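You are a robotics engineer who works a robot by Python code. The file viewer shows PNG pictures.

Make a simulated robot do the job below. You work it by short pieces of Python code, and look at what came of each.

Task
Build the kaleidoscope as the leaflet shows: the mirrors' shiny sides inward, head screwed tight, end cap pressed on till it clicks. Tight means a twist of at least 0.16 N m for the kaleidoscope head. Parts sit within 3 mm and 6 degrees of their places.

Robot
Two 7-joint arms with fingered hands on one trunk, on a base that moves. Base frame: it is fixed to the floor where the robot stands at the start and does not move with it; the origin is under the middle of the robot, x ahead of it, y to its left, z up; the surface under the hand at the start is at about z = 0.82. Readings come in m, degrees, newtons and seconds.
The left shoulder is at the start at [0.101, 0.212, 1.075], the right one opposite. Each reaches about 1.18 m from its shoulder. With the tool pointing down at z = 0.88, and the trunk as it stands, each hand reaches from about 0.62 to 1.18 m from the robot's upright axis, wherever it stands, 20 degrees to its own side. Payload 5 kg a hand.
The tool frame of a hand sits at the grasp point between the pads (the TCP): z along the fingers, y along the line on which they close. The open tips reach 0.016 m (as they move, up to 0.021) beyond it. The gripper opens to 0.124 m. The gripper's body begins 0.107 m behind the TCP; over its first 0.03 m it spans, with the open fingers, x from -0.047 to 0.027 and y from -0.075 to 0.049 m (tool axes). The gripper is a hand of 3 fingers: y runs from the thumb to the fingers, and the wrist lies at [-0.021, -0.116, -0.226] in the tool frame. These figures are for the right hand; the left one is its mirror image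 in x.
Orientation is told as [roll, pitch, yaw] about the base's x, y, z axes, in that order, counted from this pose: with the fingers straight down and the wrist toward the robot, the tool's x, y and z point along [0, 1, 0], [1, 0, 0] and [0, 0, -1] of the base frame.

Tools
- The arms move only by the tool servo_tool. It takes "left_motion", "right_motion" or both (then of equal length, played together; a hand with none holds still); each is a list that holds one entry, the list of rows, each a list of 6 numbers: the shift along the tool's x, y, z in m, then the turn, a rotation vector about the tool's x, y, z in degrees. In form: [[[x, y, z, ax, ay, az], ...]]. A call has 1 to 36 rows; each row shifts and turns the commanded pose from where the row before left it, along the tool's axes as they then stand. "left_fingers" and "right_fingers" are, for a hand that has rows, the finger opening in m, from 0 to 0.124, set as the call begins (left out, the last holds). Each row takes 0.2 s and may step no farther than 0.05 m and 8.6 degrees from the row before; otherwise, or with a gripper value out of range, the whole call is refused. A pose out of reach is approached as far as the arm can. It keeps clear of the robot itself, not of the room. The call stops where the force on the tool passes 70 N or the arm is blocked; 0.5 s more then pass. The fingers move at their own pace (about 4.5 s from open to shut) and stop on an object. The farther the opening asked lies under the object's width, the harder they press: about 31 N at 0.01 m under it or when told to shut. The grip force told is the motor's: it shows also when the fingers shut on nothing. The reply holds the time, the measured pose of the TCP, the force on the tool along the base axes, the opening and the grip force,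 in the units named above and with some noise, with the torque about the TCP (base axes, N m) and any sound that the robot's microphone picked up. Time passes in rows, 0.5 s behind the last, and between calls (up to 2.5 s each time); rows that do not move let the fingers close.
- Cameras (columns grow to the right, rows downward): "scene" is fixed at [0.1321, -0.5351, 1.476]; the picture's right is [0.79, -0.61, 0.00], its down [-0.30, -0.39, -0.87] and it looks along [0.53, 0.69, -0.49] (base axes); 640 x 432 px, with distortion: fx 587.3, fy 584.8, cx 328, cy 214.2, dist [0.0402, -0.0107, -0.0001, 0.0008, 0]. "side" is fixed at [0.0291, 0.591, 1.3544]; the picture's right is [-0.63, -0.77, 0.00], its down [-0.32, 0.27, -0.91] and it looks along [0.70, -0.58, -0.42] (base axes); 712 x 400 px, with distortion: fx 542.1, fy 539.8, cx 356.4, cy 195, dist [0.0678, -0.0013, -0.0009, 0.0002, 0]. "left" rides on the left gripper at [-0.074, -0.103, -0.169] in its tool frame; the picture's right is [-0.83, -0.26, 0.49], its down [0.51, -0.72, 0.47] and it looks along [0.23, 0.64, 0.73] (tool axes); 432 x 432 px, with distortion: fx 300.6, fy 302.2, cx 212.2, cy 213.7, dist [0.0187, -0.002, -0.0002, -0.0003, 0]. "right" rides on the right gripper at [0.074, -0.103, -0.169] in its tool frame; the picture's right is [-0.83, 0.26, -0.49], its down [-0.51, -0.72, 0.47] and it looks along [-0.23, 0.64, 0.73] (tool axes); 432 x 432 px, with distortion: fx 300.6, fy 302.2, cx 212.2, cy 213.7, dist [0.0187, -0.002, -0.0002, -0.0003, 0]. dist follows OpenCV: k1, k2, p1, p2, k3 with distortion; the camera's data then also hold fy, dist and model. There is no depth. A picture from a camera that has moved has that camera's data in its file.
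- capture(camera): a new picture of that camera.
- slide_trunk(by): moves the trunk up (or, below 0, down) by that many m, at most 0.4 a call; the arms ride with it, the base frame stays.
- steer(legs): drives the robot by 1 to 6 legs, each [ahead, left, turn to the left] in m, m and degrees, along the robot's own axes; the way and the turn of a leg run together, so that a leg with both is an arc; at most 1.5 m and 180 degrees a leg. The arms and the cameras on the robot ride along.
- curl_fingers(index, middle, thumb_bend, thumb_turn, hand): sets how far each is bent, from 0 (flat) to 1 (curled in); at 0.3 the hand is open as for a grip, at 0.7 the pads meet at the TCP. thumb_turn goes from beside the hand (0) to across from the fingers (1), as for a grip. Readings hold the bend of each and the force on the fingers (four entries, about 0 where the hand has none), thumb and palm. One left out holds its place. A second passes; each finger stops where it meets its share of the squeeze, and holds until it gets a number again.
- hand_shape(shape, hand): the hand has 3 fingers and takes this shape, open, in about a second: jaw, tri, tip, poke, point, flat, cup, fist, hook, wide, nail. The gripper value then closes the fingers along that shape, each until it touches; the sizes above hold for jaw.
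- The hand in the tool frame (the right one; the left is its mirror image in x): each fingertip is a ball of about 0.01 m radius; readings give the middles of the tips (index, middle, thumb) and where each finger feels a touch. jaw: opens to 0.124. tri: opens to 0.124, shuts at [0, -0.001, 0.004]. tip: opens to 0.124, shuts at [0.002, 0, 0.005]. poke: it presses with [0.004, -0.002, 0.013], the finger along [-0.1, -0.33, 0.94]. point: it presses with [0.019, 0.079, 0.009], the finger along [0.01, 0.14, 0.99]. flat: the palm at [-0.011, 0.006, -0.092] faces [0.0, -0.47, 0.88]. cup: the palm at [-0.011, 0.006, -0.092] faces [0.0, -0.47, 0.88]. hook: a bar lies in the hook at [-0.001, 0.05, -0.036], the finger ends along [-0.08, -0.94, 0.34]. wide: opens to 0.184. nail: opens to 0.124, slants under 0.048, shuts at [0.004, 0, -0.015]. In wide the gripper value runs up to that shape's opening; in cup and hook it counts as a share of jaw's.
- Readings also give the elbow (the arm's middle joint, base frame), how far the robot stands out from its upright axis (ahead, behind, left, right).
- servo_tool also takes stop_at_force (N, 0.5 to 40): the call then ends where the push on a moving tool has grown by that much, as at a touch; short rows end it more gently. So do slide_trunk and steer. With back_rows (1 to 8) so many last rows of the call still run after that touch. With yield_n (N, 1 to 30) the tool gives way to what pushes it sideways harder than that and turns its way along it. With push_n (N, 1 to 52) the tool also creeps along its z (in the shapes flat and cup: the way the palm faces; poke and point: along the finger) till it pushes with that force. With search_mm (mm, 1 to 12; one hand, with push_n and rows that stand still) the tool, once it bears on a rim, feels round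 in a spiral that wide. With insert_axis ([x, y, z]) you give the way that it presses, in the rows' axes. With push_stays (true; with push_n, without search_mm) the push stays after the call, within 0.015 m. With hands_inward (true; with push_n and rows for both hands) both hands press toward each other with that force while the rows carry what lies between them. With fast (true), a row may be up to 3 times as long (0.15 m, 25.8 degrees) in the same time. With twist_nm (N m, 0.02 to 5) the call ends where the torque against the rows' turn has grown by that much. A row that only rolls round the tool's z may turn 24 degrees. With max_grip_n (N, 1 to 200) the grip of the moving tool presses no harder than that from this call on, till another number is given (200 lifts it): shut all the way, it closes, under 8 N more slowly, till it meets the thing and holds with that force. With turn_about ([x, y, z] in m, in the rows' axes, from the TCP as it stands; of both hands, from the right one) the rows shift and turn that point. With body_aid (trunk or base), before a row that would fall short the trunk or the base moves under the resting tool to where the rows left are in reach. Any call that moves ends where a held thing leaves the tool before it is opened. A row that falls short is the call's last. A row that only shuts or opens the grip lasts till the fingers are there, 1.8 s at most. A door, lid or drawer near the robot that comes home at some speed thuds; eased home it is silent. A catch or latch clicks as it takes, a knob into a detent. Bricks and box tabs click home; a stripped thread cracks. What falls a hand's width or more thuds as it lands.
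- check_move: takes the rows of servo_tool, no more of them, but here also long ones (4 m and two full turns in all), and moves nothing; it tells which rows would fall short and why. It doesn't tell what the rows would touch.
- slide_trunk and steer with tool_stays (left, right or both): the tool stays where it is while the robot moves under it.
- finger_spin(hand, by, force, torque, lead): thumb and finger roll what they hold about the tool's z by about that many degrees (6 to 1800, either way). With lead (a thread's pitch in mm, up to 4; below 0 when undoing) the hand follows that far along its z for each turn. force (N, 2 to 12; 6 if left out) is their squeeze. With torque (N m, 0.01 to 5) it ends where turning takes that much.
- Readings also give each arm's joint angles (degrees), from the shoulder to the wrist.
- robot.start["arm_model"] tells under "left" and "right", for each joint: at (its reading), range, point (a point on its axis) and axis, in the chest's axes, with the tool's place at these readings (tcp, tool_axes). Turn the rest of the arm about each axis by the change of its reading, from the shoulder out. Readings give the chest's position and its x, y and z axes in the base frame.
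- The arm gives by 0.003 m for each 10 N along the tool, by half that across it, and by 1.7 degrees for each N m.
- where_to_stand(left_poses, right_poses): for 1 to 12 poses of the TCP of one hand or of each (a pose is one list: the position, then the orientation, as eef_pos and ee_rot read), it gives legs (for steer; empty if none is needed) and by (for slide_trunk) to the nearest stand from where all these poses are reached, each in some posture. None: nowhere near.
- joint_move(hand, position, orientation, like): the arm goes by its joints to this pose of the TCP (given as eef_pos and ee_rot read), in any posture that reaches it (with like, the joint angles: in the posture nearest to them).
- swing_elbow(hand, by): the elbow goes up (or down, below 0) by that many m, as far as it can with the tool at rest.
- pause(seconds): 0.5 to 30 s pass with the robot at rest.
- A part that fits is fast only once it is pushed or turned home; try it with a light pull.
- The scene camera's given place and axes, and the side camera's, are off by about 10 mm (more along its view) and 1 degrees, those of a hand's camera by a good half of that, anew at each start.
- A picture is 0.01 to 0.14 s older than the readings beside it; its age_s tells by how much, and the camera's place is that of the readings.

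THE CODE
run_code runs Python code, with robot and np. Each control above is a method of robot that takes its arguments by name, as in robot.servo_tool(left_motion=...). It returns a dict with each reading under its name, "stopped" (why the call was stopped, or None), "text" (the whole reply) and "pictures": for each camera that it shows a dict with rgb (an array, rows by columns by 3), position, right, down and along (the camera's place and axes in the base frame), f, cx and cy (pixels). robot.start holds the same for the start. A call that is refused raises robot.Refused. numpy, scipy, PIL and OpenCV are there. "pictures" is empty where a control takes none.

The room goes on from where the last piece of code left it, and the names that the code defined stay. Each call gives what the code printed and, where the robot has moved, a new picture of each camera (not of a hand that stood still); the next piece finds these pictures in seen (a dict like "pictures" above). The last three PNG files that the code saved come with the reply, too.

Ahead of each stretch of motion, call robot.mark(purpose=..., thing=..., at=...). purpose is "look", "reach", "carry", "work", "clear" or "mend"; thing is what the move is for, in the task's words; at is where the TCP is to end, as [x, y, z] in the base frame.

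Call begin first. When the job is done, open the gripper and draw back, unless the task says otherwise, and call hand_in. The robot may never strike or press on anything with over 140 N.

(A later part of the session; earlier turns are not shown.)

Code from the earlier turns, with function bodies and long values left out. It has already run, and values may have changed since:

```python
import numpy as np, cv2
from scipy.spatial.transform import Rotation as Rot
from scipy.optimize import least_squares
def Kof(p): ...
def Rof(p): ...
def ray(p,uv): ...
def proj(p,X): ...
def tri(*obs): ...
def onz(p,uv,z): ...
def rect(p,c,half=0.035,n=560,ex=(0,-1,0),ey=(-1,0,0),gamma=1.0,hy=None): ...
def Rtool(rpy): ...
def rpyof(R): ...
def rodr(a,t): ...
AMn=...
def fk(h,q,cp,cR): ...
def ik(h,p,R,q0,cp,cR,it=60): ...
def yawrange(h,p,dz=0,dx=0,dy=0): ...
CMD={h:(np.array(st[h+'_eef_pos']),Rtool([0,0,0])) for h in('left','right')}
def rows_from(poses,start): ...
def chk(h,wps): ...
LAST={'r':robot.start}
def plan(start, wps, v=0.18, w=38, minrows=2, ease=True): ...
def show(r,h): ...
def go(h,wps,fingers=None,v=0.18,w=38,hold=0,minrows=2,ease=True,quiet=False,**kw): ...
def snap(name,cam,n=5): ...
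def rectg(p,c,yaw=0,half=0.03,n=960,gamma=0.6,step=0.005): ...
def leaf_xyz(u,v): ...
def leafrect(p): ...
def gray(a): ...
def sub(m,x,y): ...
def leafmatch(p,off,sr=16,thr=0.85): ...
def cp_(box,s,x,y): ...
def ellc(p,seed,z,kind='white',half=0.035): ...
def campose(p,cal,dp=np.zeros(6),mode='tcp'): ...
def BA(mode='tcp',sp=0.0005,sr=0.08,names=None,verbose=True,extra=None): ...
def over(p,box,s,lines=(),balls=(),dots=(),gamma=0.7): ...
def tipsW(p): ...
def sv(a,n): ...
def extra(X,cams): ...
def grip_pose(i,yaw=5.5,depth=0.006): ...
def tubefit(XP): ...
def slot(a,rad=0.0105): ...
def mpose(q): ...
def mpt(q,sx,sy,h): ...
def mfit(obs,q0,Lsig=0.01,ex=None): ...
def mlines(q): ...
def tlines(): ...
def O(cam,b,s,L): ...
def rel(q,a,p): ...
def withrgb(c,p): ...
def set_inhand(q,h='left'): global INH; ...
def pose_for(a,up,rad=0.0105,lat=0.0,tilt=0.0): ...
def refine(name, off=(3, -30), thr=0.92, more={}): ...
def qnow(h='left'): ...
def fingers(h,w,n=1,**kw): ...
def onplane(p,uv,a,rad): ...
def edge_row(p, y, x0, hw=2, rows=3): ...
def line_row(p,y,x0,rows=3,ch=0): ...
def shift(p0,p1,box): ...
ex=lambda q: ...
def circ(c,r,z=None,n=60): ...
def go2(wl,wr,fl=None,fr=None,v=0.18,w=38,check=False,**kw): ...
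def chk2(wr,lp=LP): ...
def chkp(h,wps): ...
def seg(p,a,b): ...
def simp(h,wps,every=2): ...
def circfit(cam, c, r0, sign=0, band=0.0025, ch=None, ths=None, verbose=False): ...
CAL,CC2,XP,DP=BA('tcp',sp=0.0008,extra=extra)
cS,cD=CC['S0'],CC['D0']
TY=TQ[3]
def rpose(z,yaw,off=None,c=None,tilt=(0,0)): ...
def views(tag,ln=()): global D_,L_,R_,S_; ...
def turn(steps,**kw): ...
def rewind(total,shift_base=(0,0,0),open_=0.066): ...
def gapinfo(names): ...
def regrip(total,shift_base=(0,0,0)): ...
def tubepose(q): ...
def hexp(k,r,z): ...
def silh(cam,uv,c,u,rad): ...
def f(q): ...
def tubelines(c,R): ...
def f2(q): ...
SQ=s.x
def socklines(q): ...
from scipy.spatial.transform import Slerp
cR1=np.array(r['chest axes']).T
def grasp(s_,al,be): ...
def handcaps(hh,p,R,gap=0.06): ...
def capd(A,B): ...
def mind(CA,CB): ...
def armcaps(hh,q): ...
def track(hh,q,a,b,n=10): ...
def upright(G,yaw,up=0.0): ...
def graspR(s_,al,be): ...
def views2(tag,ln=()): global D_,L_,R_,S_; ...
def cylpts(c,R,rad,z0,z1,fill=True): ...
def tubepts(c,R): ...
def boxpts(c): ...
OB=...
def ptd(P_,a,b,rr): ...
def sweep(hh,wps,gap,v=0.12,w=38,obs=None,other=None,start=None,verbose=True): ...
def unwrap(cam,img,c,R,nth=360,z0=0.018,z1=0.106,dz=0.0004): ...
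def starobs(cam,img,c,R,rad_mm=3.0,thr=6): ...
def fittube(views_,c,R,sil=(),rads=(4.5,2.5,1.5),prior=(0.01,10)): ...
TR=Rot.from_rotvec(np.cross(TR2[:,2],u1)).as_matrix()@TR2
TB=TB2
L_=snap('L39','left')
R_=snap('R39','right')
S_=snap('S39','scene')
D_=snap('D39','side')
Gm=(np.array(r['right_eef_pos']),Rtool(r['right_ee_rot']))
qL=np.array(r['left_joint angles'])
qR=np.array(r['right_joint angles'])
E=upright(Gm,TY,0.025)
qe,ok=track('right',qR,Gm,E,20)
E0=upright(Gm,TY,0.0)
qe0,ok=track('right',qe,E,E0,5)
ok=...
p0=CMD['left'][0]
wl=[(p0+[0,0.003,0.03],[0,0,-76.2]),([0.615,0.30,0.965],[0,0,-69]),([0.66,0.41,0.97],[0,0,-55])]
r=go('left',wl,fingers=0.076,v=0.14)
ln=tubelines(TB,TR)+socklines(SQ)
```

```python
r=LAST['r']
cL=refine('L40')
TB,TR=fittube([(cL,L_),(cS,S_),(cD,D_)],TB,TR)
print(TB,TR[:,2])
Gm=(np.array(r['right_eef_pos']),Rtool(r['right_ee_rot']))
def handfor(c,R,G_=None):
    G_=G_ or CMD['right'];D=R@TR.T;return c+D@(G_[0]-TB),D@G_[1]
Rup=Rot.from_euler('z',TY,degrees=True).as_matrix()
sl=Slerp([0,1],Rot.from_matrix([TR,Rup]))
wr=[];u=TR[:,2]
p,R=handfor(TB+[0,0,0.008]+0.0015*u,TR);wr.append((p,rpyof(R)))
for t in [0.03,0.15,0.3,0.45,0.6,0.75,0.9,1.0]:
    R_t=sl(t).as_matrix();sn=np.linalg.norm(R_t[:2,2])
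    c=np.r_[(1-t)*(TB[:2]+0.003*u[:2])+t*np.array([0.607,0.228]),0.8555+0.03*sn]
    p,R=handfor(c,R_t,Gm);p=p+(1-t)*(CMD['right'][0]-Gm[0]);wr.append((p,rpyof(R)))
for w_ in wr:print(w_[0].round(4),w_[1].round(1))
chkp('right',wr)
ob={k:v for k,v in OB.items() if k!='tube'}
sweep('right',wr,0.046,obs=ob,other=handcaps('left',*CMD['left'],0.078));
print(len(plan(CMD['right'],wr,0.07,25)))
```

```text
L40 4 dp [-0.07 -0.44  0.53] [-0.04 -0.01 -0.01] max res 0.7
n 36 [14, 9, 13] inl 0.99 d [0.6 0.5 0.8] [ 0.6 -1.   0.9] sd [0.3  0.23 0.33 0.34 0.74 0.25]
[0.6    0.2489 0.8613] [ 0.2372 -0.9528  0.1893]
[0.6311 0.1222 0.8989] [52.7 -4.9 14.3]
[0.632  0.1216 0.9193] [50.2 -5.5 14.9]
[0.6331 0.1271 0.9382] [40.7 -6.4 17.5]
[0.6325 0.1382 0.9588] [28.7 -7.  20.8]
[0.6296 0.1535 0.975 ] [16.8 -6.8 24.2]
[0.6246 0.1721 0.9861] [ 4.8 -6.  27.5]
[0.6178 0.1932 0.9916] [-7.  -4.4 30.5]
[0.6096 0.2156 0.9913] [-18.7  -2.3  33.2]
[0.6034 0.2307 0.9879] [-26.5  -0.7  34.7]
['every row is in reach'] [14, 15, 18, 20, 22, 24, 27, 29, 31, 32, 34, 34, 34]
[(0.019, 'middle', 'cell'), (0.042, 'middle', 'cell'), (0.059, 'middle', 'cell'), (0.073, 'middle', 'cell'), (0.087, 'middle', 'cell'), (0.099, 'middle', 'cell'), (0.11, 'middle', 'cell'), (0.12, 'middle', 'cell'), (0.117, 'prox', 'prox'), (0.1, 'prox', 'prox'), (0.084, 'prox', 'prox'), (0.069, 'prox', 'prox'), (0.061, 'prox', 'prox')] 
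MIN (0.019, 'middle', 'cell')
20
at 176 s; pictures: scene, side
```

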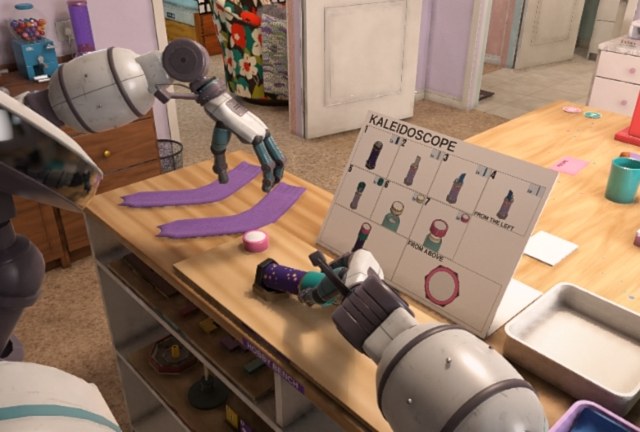

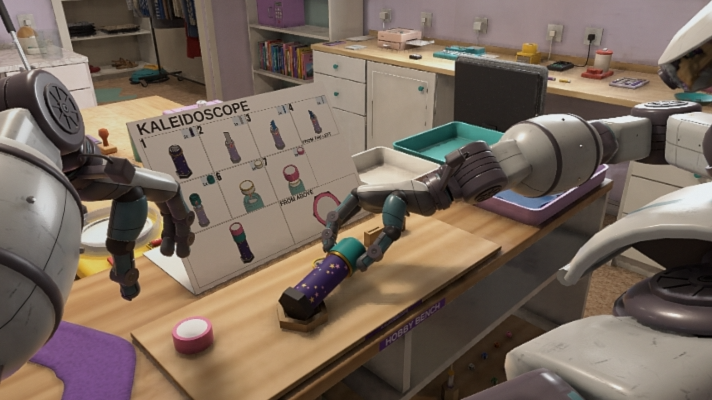

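```python
robot.mark(purpose='mend',thing='kaleidoscope tube',at=[0.6034,0.2307,0.966])
INH=(Gm[1].T@(TB-Gm[0]),Gm[1].T@TR)
def held():
    r=LAST['r'];p=np.array(r['right_eef_pos']);R=Rtool(r['right_ee_rot']);return p+R@INH[0],R@INH[1]
r=go('right',wr[:2],v=0.025,stop_at_force=6)
c,R=held()
views2('41',tubelines(c,R)+socklines(SQ))
cL=refine('L41')
c2,R2=fittube([(cL,L_),(cS,S_),(cD,D_)],c,R)
```

```text
t 177.8 stopped None | pos [0.6301, 0.1212, 0.9184] rot [50.4, -5.6, 15.0] F [0.4, -0.2, -2.7] T [-0.14, -0.03, -0.01] gap 0.0452 grip 24.9
   cmd [0.632  0.1216 0.9193] [50.23 -5.5  14.91] q [117.5, 45.1, -86.8, 127.3, -134.2, 36.0, -78.2] elbow [0.4588, -0.522, 1.0314] chest [0.0836, -0.0005, 1.0932]
   tips [[0.0091, 0.0298, 0.0051], [-0.0144, 0.0323, 0.0043], [0.0001, -0.0338, 0.0029]] ff [11.8, 9.1, 0.0, 0.0, 22.4, 0.0]
    {'right_touch': [[0.0065, 0.024, 0.0057], [-0.0129, 0.0262, 0.0028], [0.0002, -0.0267, 0.0029]], "right joints allow a turn about the tool's z of": [360.0, -150.0]}
L41 4 dp [ 0.17 -0.23  0.08] [-0.02 -0.    0.04] max res 0.7
n 7 [2, 3, 2] inl 1.0 d [-2.8  3.   4.2] [4.7 6.  0.1] sd [1.71 0.48 1.7  1.21 1.29 1.38]
at 178 s; pictures: scene, right, side, a.png, b.png
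```

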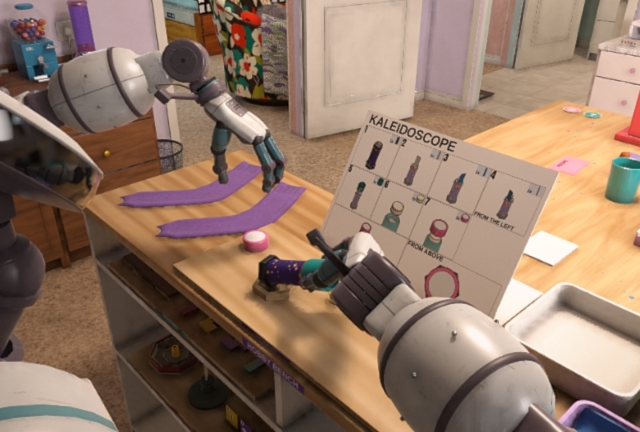

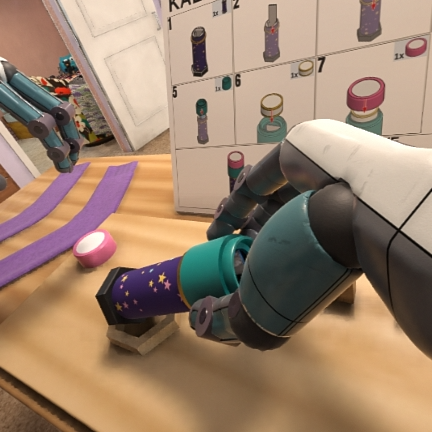

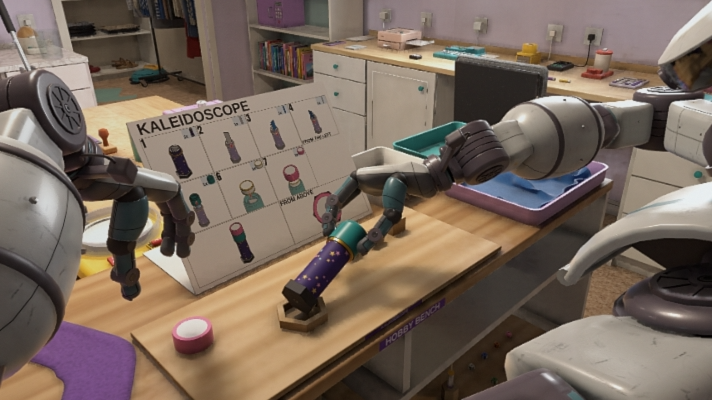

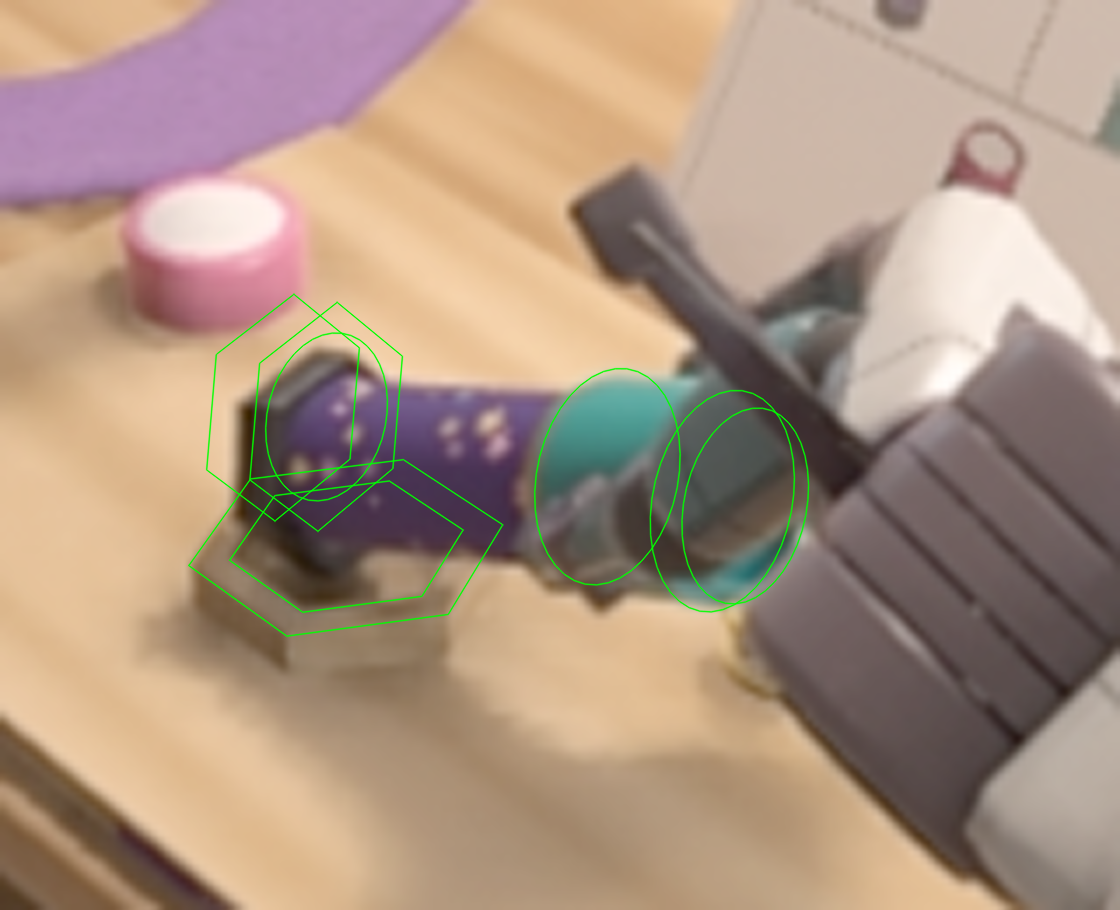

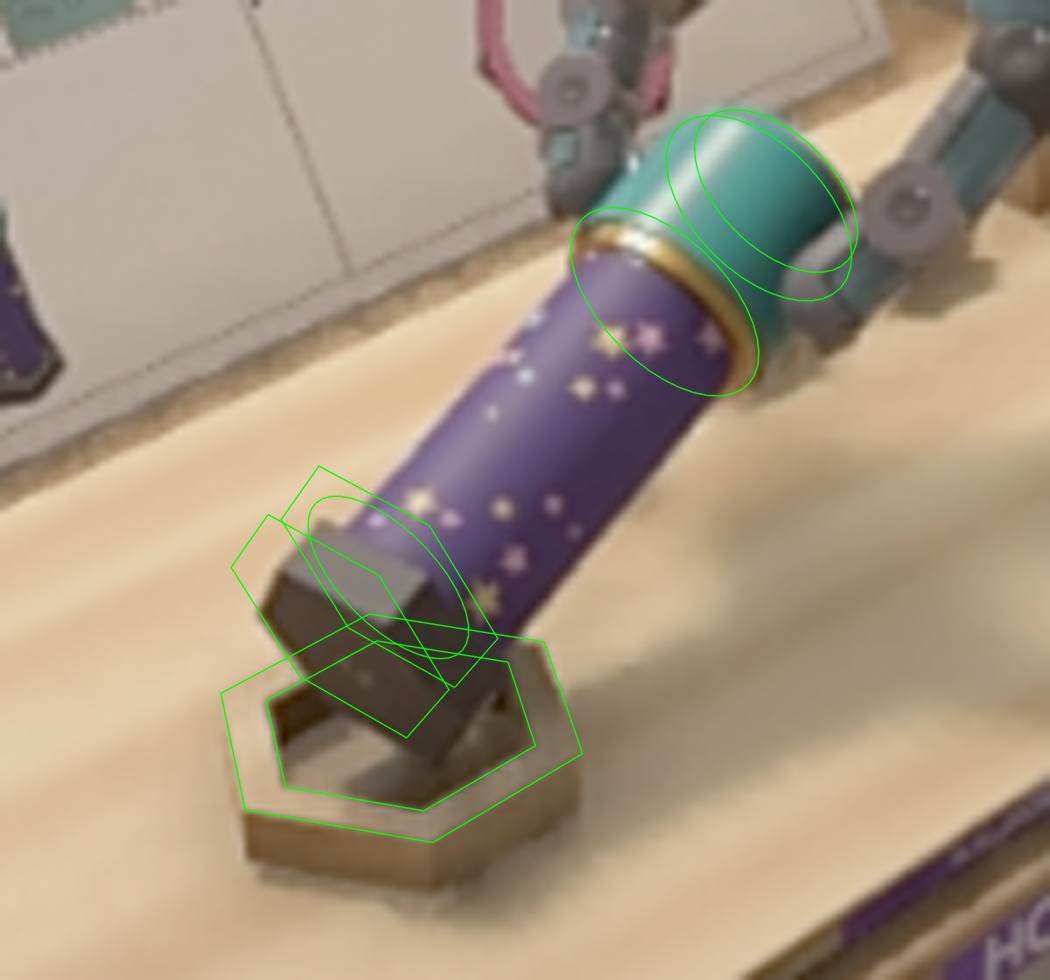

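```python
r=LAST['r'];p=np.array(r['right_eef_pos']);Rh=Rtool(r['right_ee_rot'])
c,R=held();piv=c+0.131*R[:,2];ax=np.cross(R[:,2],[0,0,1]);ax/=np.linalg.norm(ax)
res=[]
for a in (4,5.5,7,8.5):
    D=Rot.from_rotvec(ax*np.radians(a)).as_matrix()
    try:
        c2,R2=fittube([(cL,L_),(cS,S_),(cD,D_)],piv+D@(c-piv),D@R);res.append((c2,R2));print(a,c2,R2[:,2],Rot.from_matrix(R2@R.T).as_rotvec(degrees=True), c2+0.131*R2[:,2]-piv)
    except Exception as e:print(e)
```

```text
n 36 [14, 9, 13] inl 0.9 d [ 1.8 -2.6 -5.6] [-3.3  0.4 -1. ] sd [0.31 0.37 0.4  0.5  0.86 0.42]
4 [0.6025 0.2408 0.8699] [ 0.2232 -0.9116  0.3453] [-7.1853 -0.5299 -0.992 ] [-0.     -0.0008  0.0011]
n 36 [14, 9, 13] inl 0.92 d [ 1.5 -1.7 -2.3] [-1.8  1.  -1.1] sd [0.32 0.38 0.41 0.52 0.84 0.42]
5.5 [0.6024 0.2407 0.87  ] [ 0.2233 -0.912   0.344 ] [-7.1464 -0.3542 -1.0432] [-0.0001 -0.0009  0.0009]
n 36 [14, 9, 13] inl 0.92 d [ 1.2 -0.5  1. ] [-0.2  1.3 -1.1] sd [0.33 0.38 0.41 0.53 0.86 0.42]
7 [0.6024 0.2407 0.8701] [ 0.2243 -0.9124  0.3423] [-7.0444 -0.3566 -0.9767] [-0.     -0.0009  0.0008]
n 36 [14, 9, 13] inl 0.92 d [0.9 0.6 4.1] [ 1.1  1.7 -1.2] sd [0.32 0.38 0.41 0.53 0.82 0.43]
8.5 [0.6024 0.2407 0.87  ] [ 0.2234 -0.9123  0.3433] [-7.1143 -0.3037 -1.0527] [-0.0001 -0.0009  0.0009]
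at 178 s; pictures: none, as the robot has not moved
```

```python
TB,TR=res[2];Gm=(p,Rh);INH=(Gm[1].T@(TB-Gm[0]),Gm[1].T@TR)
sl=Slerp([0,1],Rot.from_matrix([TR,Rup]));wr=[]
for t in [0.06,0.18,0.3,0.45,0.6,0.75,0.9,1.0]:
    R_t=sl(t).as_matrix();sn=np.linalg.norm(R_t[:2,2])
    c=np.r_[(1-t)*TB[:2]+t*np.array([0.607,0.228]),0.8565+0.035*sn-(0.004 if t<0.1 else 0)]
    p_,R_h=handfor(c,R_t,Gm);p_=p_+(1-t)*(CMD['right'][0]-Gm[0]);wr.append((p_,rpyof(R_h)))
for w_ in wr:print(w_[0].round(4),w_[1].round(1))
chkp('right',wr)
o=sweep('right',wr,0.046,obs=ob,other=handcaps('left',*CMD['left'],0.078))
if min(o)[0]>0.02:
    r=go('right',wr,v=0.07,w=24)
    c,R=held()
    views2('42',tubelines(c,R)+socklines(SQ))
```

```text
[0.6325 0.1249 0.9424] [46.2 -6.1 16.3]
[0.6326 0.1331 0.9605] [37.7 -6.7 19. ]
[0.6314 0.1434 0.9725] [29.3 -7.  21.8]
[0.6283 0.1589 0.9839] [18.7 -6.8 25.2]
[0.6235 0.1768 0.9912] [ 8.1 -5.9 28.6]
[0.6172 0.1962 0.994 ] [-2.4 -4.4 31.7]
[0.6096 0.2165 0.9921] [-12.7  -2.4  34.5]
[0.6039 0.2301 0.9883] [-19.6  -0.8  36.2]
['every row is in reach'] [15, 17, 20, 22, 25, 27, 29, 31, 34, 35, 36, 36]
[(0.049, 'middle', 'cell'), (0.07, 'middle', 'cell'), (0.087, 'middle', 'cell'), (0.099, 'middle', 'cell'), (0.109, 'middle', 'cell'), (0.118, 'middle', 'cell'), (0.126, 'middle', 'cell'), (0.112, 'prox', 'prox'), (0.095, 'prox', 'prox'), (0.079, 'prox', 'prox'), (0.066, 'prox', 'prox')] 
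MIN (0.049, 'middle', 'cell')
t 181.9 stopped None | pos [0.603, 0.2294, 0.9882] rot [-19.6, -0.8, 36.1] F [0.3, -0.3, -1.9] T [0.02, -0.03, -0.02] gap 0.0443 grip 25.1
   cmd [0.6039 0.2301 0.9883] [-19.56  -0.81  36.2 ] q [152.7, 6.3, -95.7, 112.4, -109.4, 81.1, -112.3] elbow [0.534, -0.2286, 1.2804] chest [0.0851, 0.0012, 1.0871]
   tips [[0.008, 0.0305, 0.0045], [-0.0149, 0.0317, 0.0041], [0.0007, -0.0342, 0.003]] ff [14.4, 8.5, 0.0, 0.0, 22.8, 0.0]
    {'right_touch': [[0.0062, 0.0239, 0.0048], [-0.0136, 0.0256, 0.0041], [0.001, -0.027, 0.0025]], "right joints allow a turn about the tool's z of": [300.0, -40.0]}
at 182 s; pictures: scene, right, side, a.png, b.png
```

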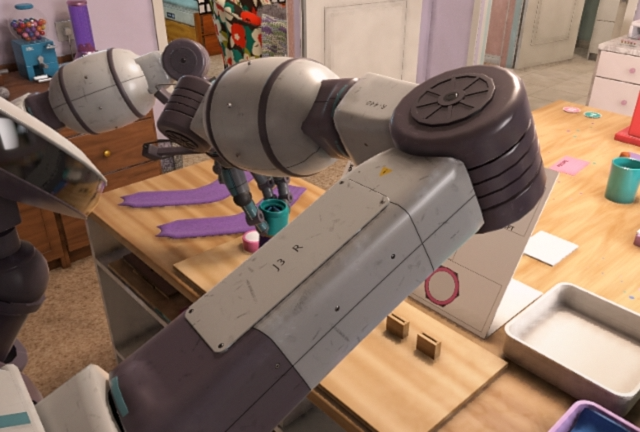

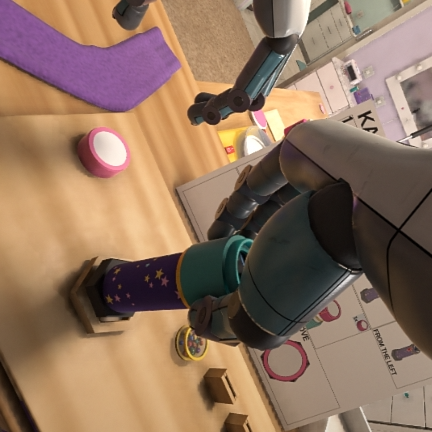

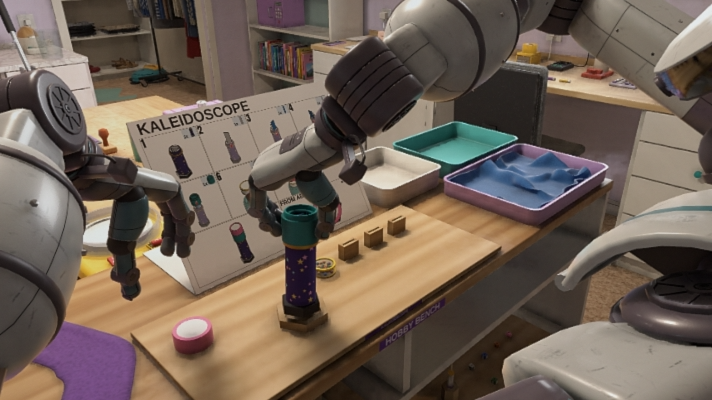

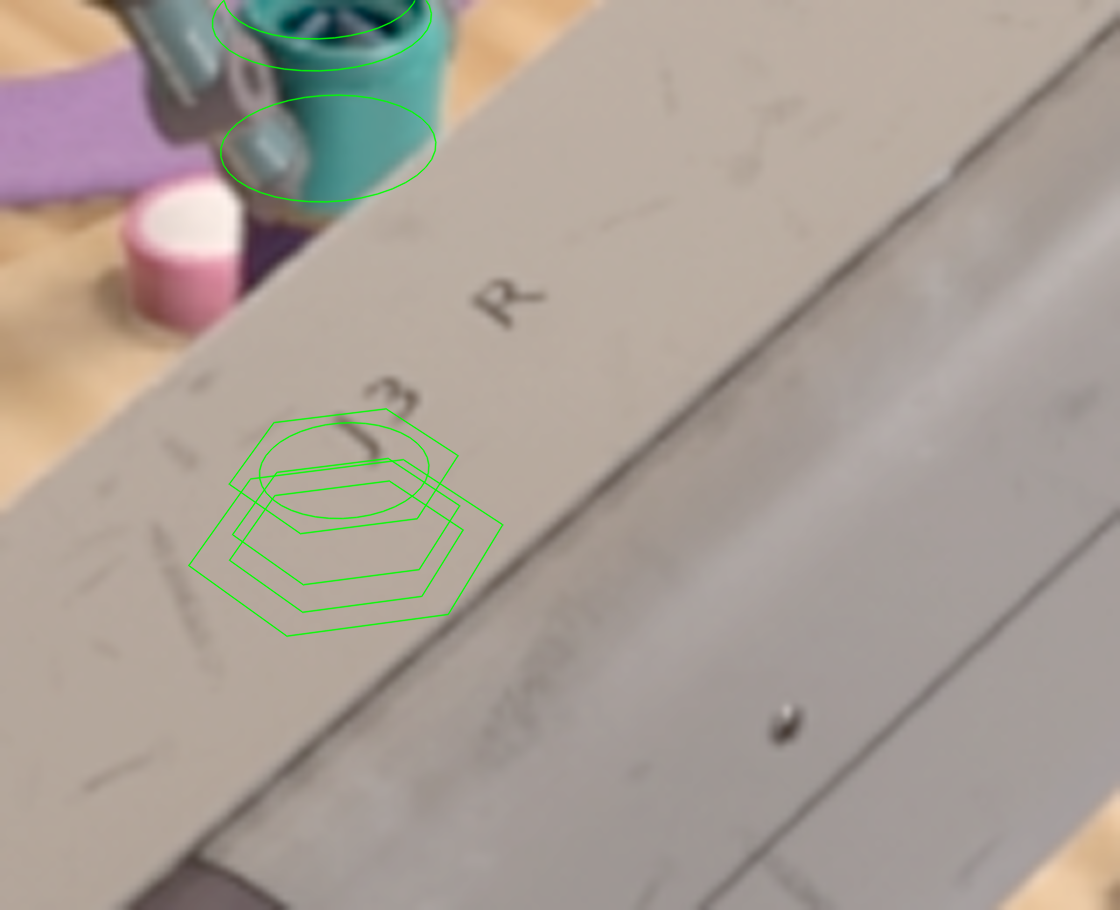

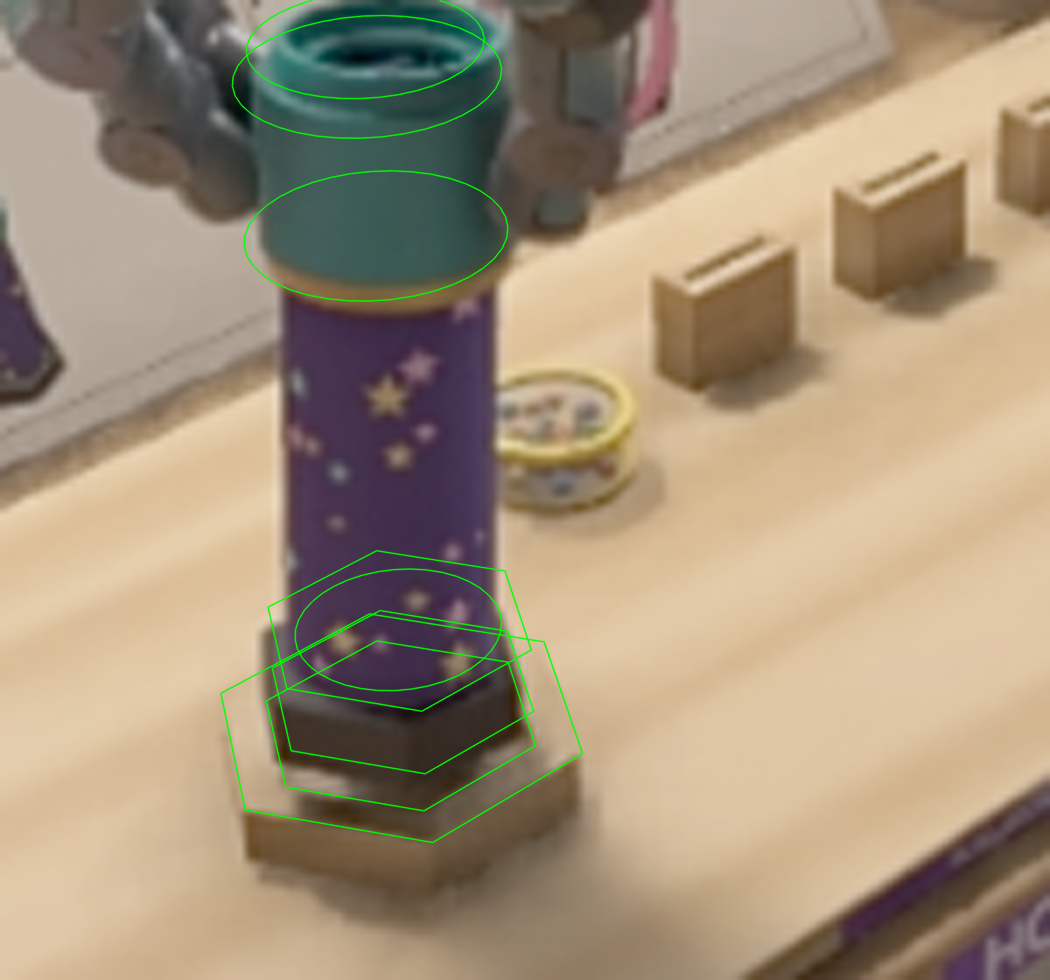

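```python
cL=refine('L42')
try:
    cR=refine('R42')
except Exception as e:
    print(e);cR=campose(R_,CAL)
c,R=held();piv=c+0.131*R[:,2]
best=[]
for a in (1.5,2.5):
  for dz in(-0.002,-0.004):
    D=Rot.from_rotvec(np.array([1,0.3,0])*np.radians(a)).as_matrix()
    c2,R2=fittube([(cL,L_),(cD,D_),(cR,R_)],piv+[0,-0.003,dz]+D@(c-piv),D@R);best.append((c2,R2));print(c2,Rot.from_matrix(R2).as_euler('xyz',degrees=True),c2+0.131*R2[:,2]-piv)
c2,R2=best[0]
ln=tubelines(c2,R2)+socklines(SQ)
sv(over(withrgb(cL,L_),(290,90,400,210),8,ln,gamma=0.55),'a.png')
sv(over(withrgb(cR,R_),(55,235,165,345),8,ln,gamma=0.55),'b.png')
sv(over(withrgb(cD,D_),(268,275,338,345),13,ln,gamma=0.55),'c.png')
```

```text
L42 2 dp [ 0.13 -0.51  0.24] [-0.02 -0.    0.02] max res 0.7
R42 4 dp [ 0.17 -0.83  0.71] [ 0.13 -0.03 -0.04] max res 1.6
n 34 [11, 14, 9] inl 0.88 d [-6.3  7.9  2.9] [ 3.1  2.3 -1.5] sd [0.25 0.36 0.2  0.23 0.18 0.51]
[0.5989 0.2355 0.8573] [4.7602 2.289  4.134 ] [-0.0013 -0.0022  0.0003]
n 34 [11, 14, 9] inl 0.88 d [-6.2  7.9  4.7] [ 3.1  2.3 -1.4] sd [0.24 0.35 0.19 0.23 0.18 0.49]
[0.5989 0.2355 0.8571] [4.8077 2.3235 4.1941] [-0.0012 -0.0024  0.0002]
n 34 [11, 14, 9] inl 0.88 d [-5.5  5.7  2.7] [ 2.1  2.  -1.3] sd [0.24 0.33 0.19 0.22 0.18 0.5 ]
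[0.5989 0.2356 0.8572] [4.8204 2.2946 4.2823] [-0.0012 -0.0023  0.0002]
n 34 [11, 14, 9] inl 0.91 d [-5.6  5.6  4.6] [ 2.2  2.  -1.5] sd [0.24 0.33 0.19 0.22 0.18 0.46]
[0.5988 0.2355 0.8571] [4.8527 2.348  4.1212] [-0.0012 -0.0024  0.0002]
at 182 s; pictures: a.png, b.png, c.png
```

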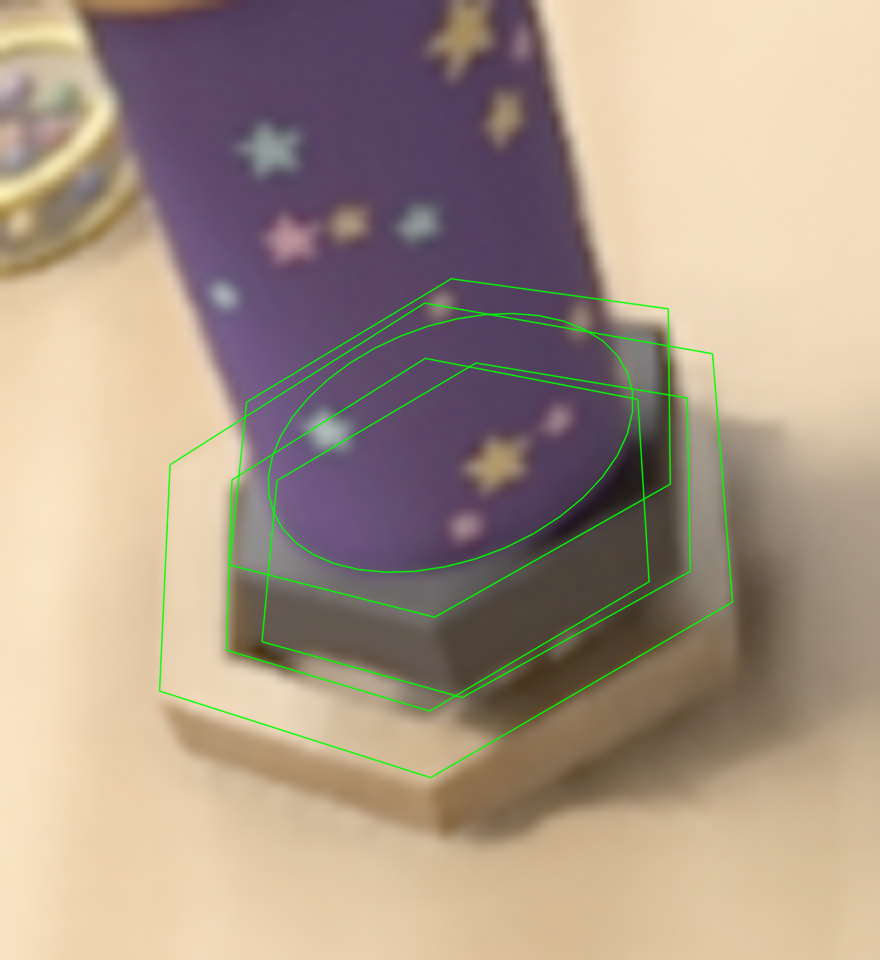

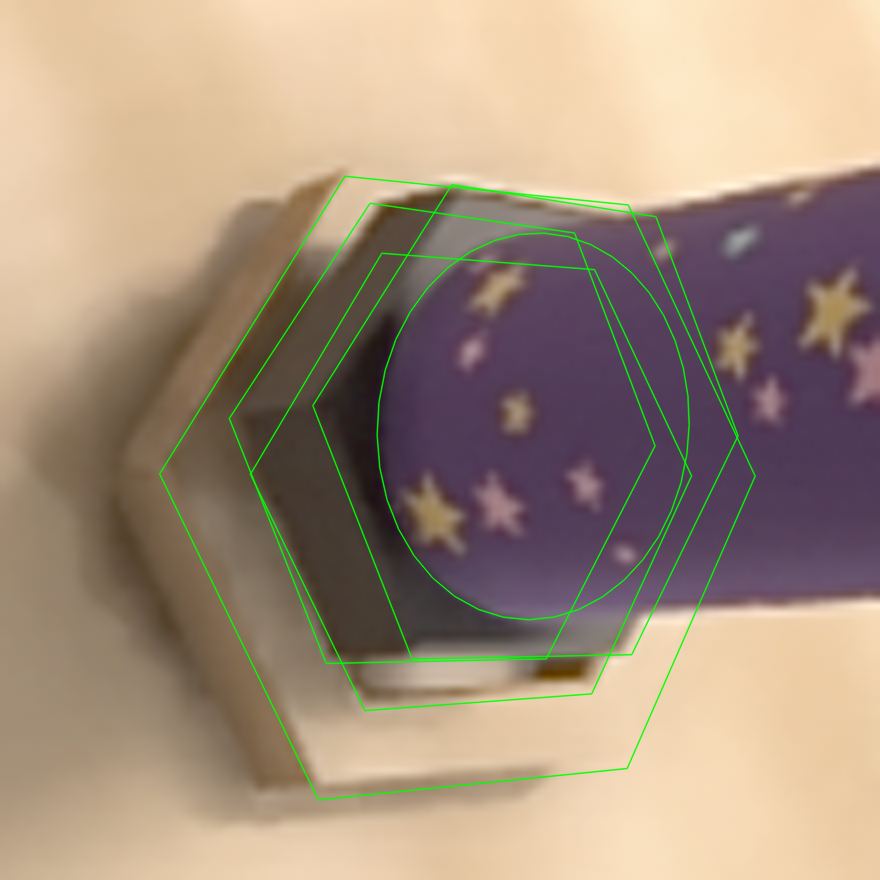

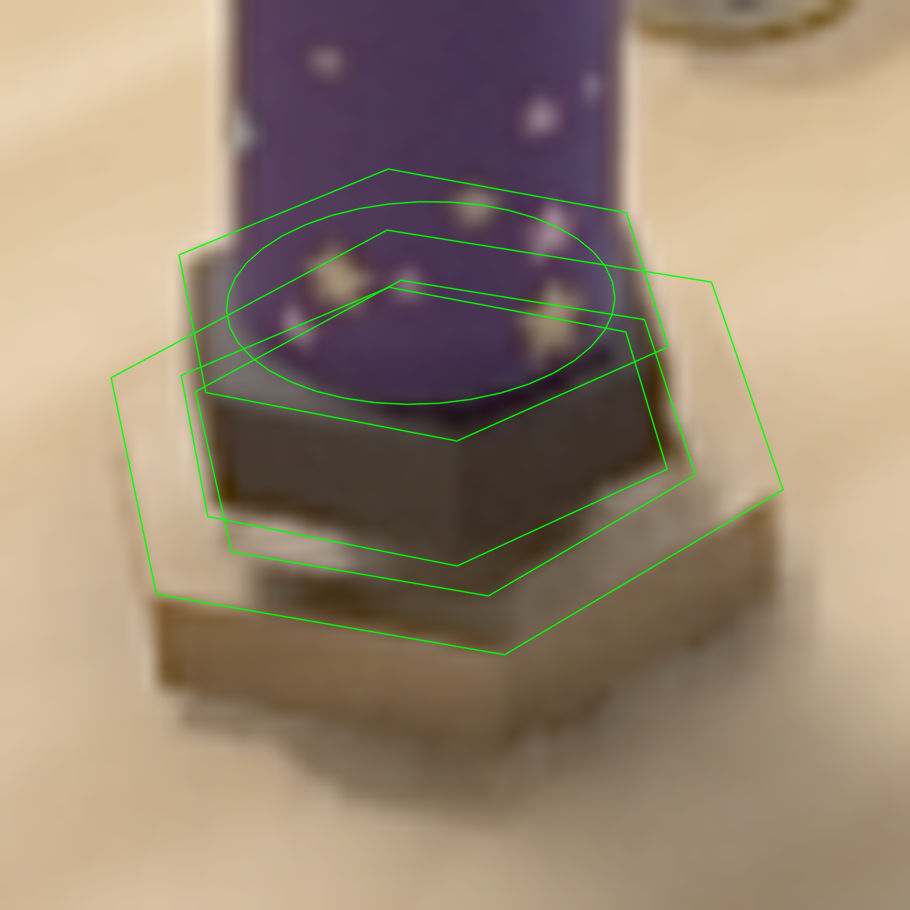

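```python
obsS=[]
for cam,box,s,pts in ((cL,(290,90),8,[(160,700),(435,787),(735,612)]),(cR,(55,235),8,[(345,170),(158,468),(315,788)]),(cD,(268,275),13,[(157,598),(503,653),(775,492)]),(cS,(225,205),7,[(193,568),(287,634),(446,614)])):
    V=socklines(SQ)[0][:6]
    for x,y in pts:
        uv=np.array([box[0]+(x+0.5)/s-0.5,box[1]+(y+0.5)/s-0.5]);k=np.argmin(np.linalg.norm(proj(cam,V)-uv,axis=1));obsS.append((cam,k,uv))
def f(q):
    V=socklines(q)[0];return np.concatenate([proj(cam,V[k])[0]-uv for cam,k,uv in obsS])
s=least_squares(f,np.array(SQ),x_scale=[1e-3,1e-3,1,1e-3,1e-3]);print(SQ,s.x,s.fun.round(1))
SQ2=s.x
sv(over(withrgb(cL,L_),(230,0,400,130),6,[],gamma=0.55),'a.png')
sv(over(withrgb(cD,D_),(235,165,345,265),9,[],gamma=0.55),'b.png')
p=np.array(LAST['r']['right_eef_pos']);Rh=Rtool(LAST['r']['right_ee_rot'])
for t in LAST['r']['right_touch']:
    v=R2.T@(p+Rh@np.array(t)-c2);print(v,np.hypot(*v[:2]),np.degrees(np.arctan2(v[1],v[0])))
```

```text
[0.6064 0.2281 5.7385 0.0417 0.8478] [0.6066 0.229  6.1352 0.0414 0.8472] [ 0.1 -0.2 -0.5 -0.4 -0.6 -0.5 -0.7  0.2 -0.1  0.   0.2  0.2 -0.4  0.2 -0.3  0.5 -0.1  0.2 -0.7 -0.4 -0.1  0.2  0.1 -0.2]
[0.0168 0.0203 0.1242] 0.026329524449722426 50.37147128920445
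[0.0276 0.0062 0.1332] 0.028284830310866226 12.65134782630418
[-0.0243 -0.01    0.1283] 0.02630021129908894 -157.7429018191649
at 182 s; pictures: a.png, b.png
```

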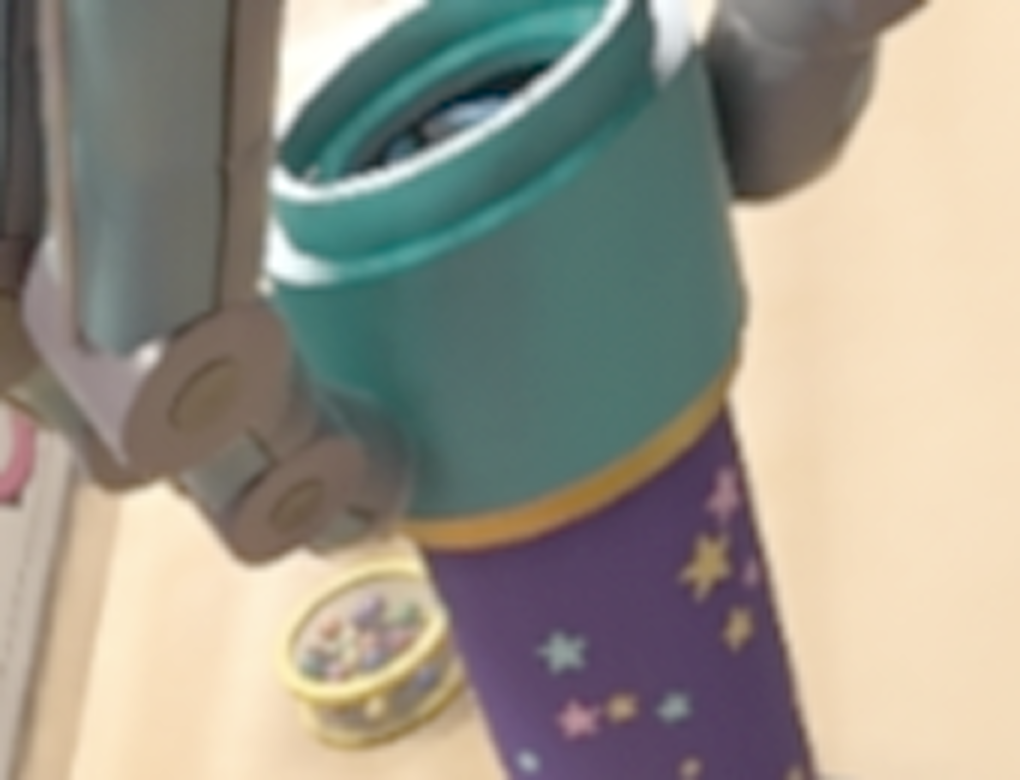

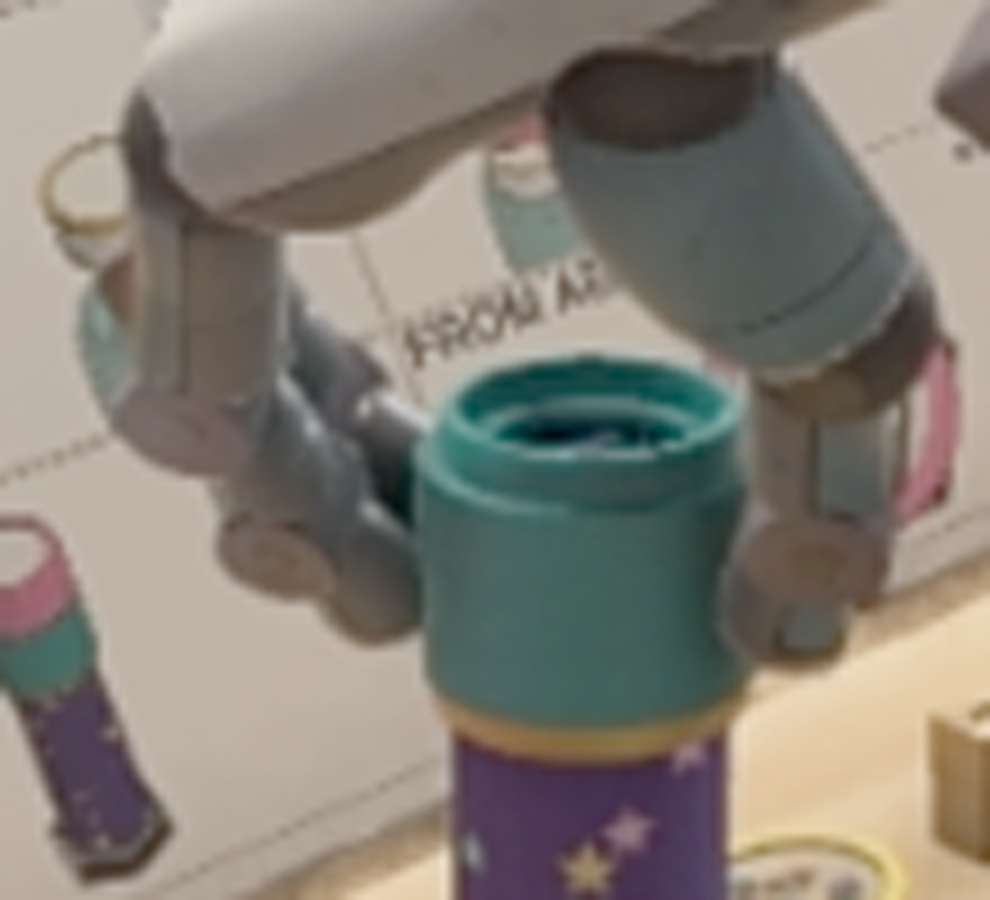

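```python
def correct(c_now,R_now,c_goal,R_goal,hh='right'):
    D=R_goal@R_now.T;r=LAST['r'];pm=np.array(r[hh+'_eef_pos'])
    pn=c_goal+D@(pm-c_now);return CMD[hh][0]+pn-pm,rpyof(D@CMD[hh][1])
Rup=Rot.from_euler('z',6.0,degrees=True).as_matrix()
INH=(Rh.T@(c2-p),Rh.T@R2)
w_=correct(c2,R2,np.array([SQ2[0],SQ2[1],0.8515]),Rup);print(w_)
r=go('right',[w_],v=0.03,w=10)
L_=snap('L43','left');R_=snap('R43','right');D_=snap('D43','side')
cL=refine('L43');cR=refine('R43')
c,R=held()
c2,R2=fittube([(cL,L_),(cD,D_),(cR,R_)],c,R);print(c2,Rot.from_matrix(R2).as_euler('xyz',degrees=True))
ln=tubelines(c2,R2)+socklines(SQ2)
sv(np.hstack([over(withrgb(cL,L_),(300,110,390,205),8,l,gamma=0.55) for l in(ln,[])]),'a.png')
sv(np.hstack([over(withrgb(cR,R_),(55,235,145,345),8,l,gamma=0.55) for l in(ln,[])]),'b.png')
sv(np.hstack([over(withrgb(cD,D_),(272,280,334,342),12,l,gamma=0.55) for l in(ln,[])]),'c.png')
```

```text
(array([0.6054, 0.2341, 0.9827]), array([-24.8096,  -0.2104,  38.2085]))
t 183.3 stopped None | pos [0.6037, 0.2331, 0.9827] rot [-25.1, -0.3, 38.3] F [0.9, -0.5, -2.1] T [0.01, -0.01, 0.03] gap 0.0443 grip 25.0
   cmd [0.6054 0.2341 0.9827] [-24.81  -0.21  38.21] q [150.5, 4.1, -94.7, 111.5, -112.4, 85.6, -116.2] elbow [0.5414, -0.2126, 1.2676] chest [0.0849, 0.0011, 1.0874]
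   tips [[0.008, 0.0305, 0.0045], [-0.0149, 0.0317, 0.0041], [0.0007, -0.0342, 0.003]] ff [14.7, 8.4, 0.0, 0.1, 22.9, 0.0]
    {'right_touch': [[0.0061, 0.0233, 0.0048], [-0.0126, 0.027, 0.0046], [0.0011, -0.0268, 0.0029]], "right joints allow a turn about the tool's z of": [100.0, -40.0]}
L43 3 dp [ 0.32 -0.34  0.49] [-0.03 -0.01  0.03] max res 0.6
R43 4 dp [ 0.16 -0.24 -0.22] [0.02 0.02 0.01] max res 1.3
n 33 [10, 14, 9] inl 0.86 d [-0.7  0.8 -1.3] [ 0.7  0.9 -1.5] sd [0.3  0.33 0.22 0.21 0.26 0.63]
[0.6056 0.2293 0.8504] [0.6434 0.5795 4.652 ]
at 183 s; pictures: scene, right, side, a.png, b.png, c.png
```

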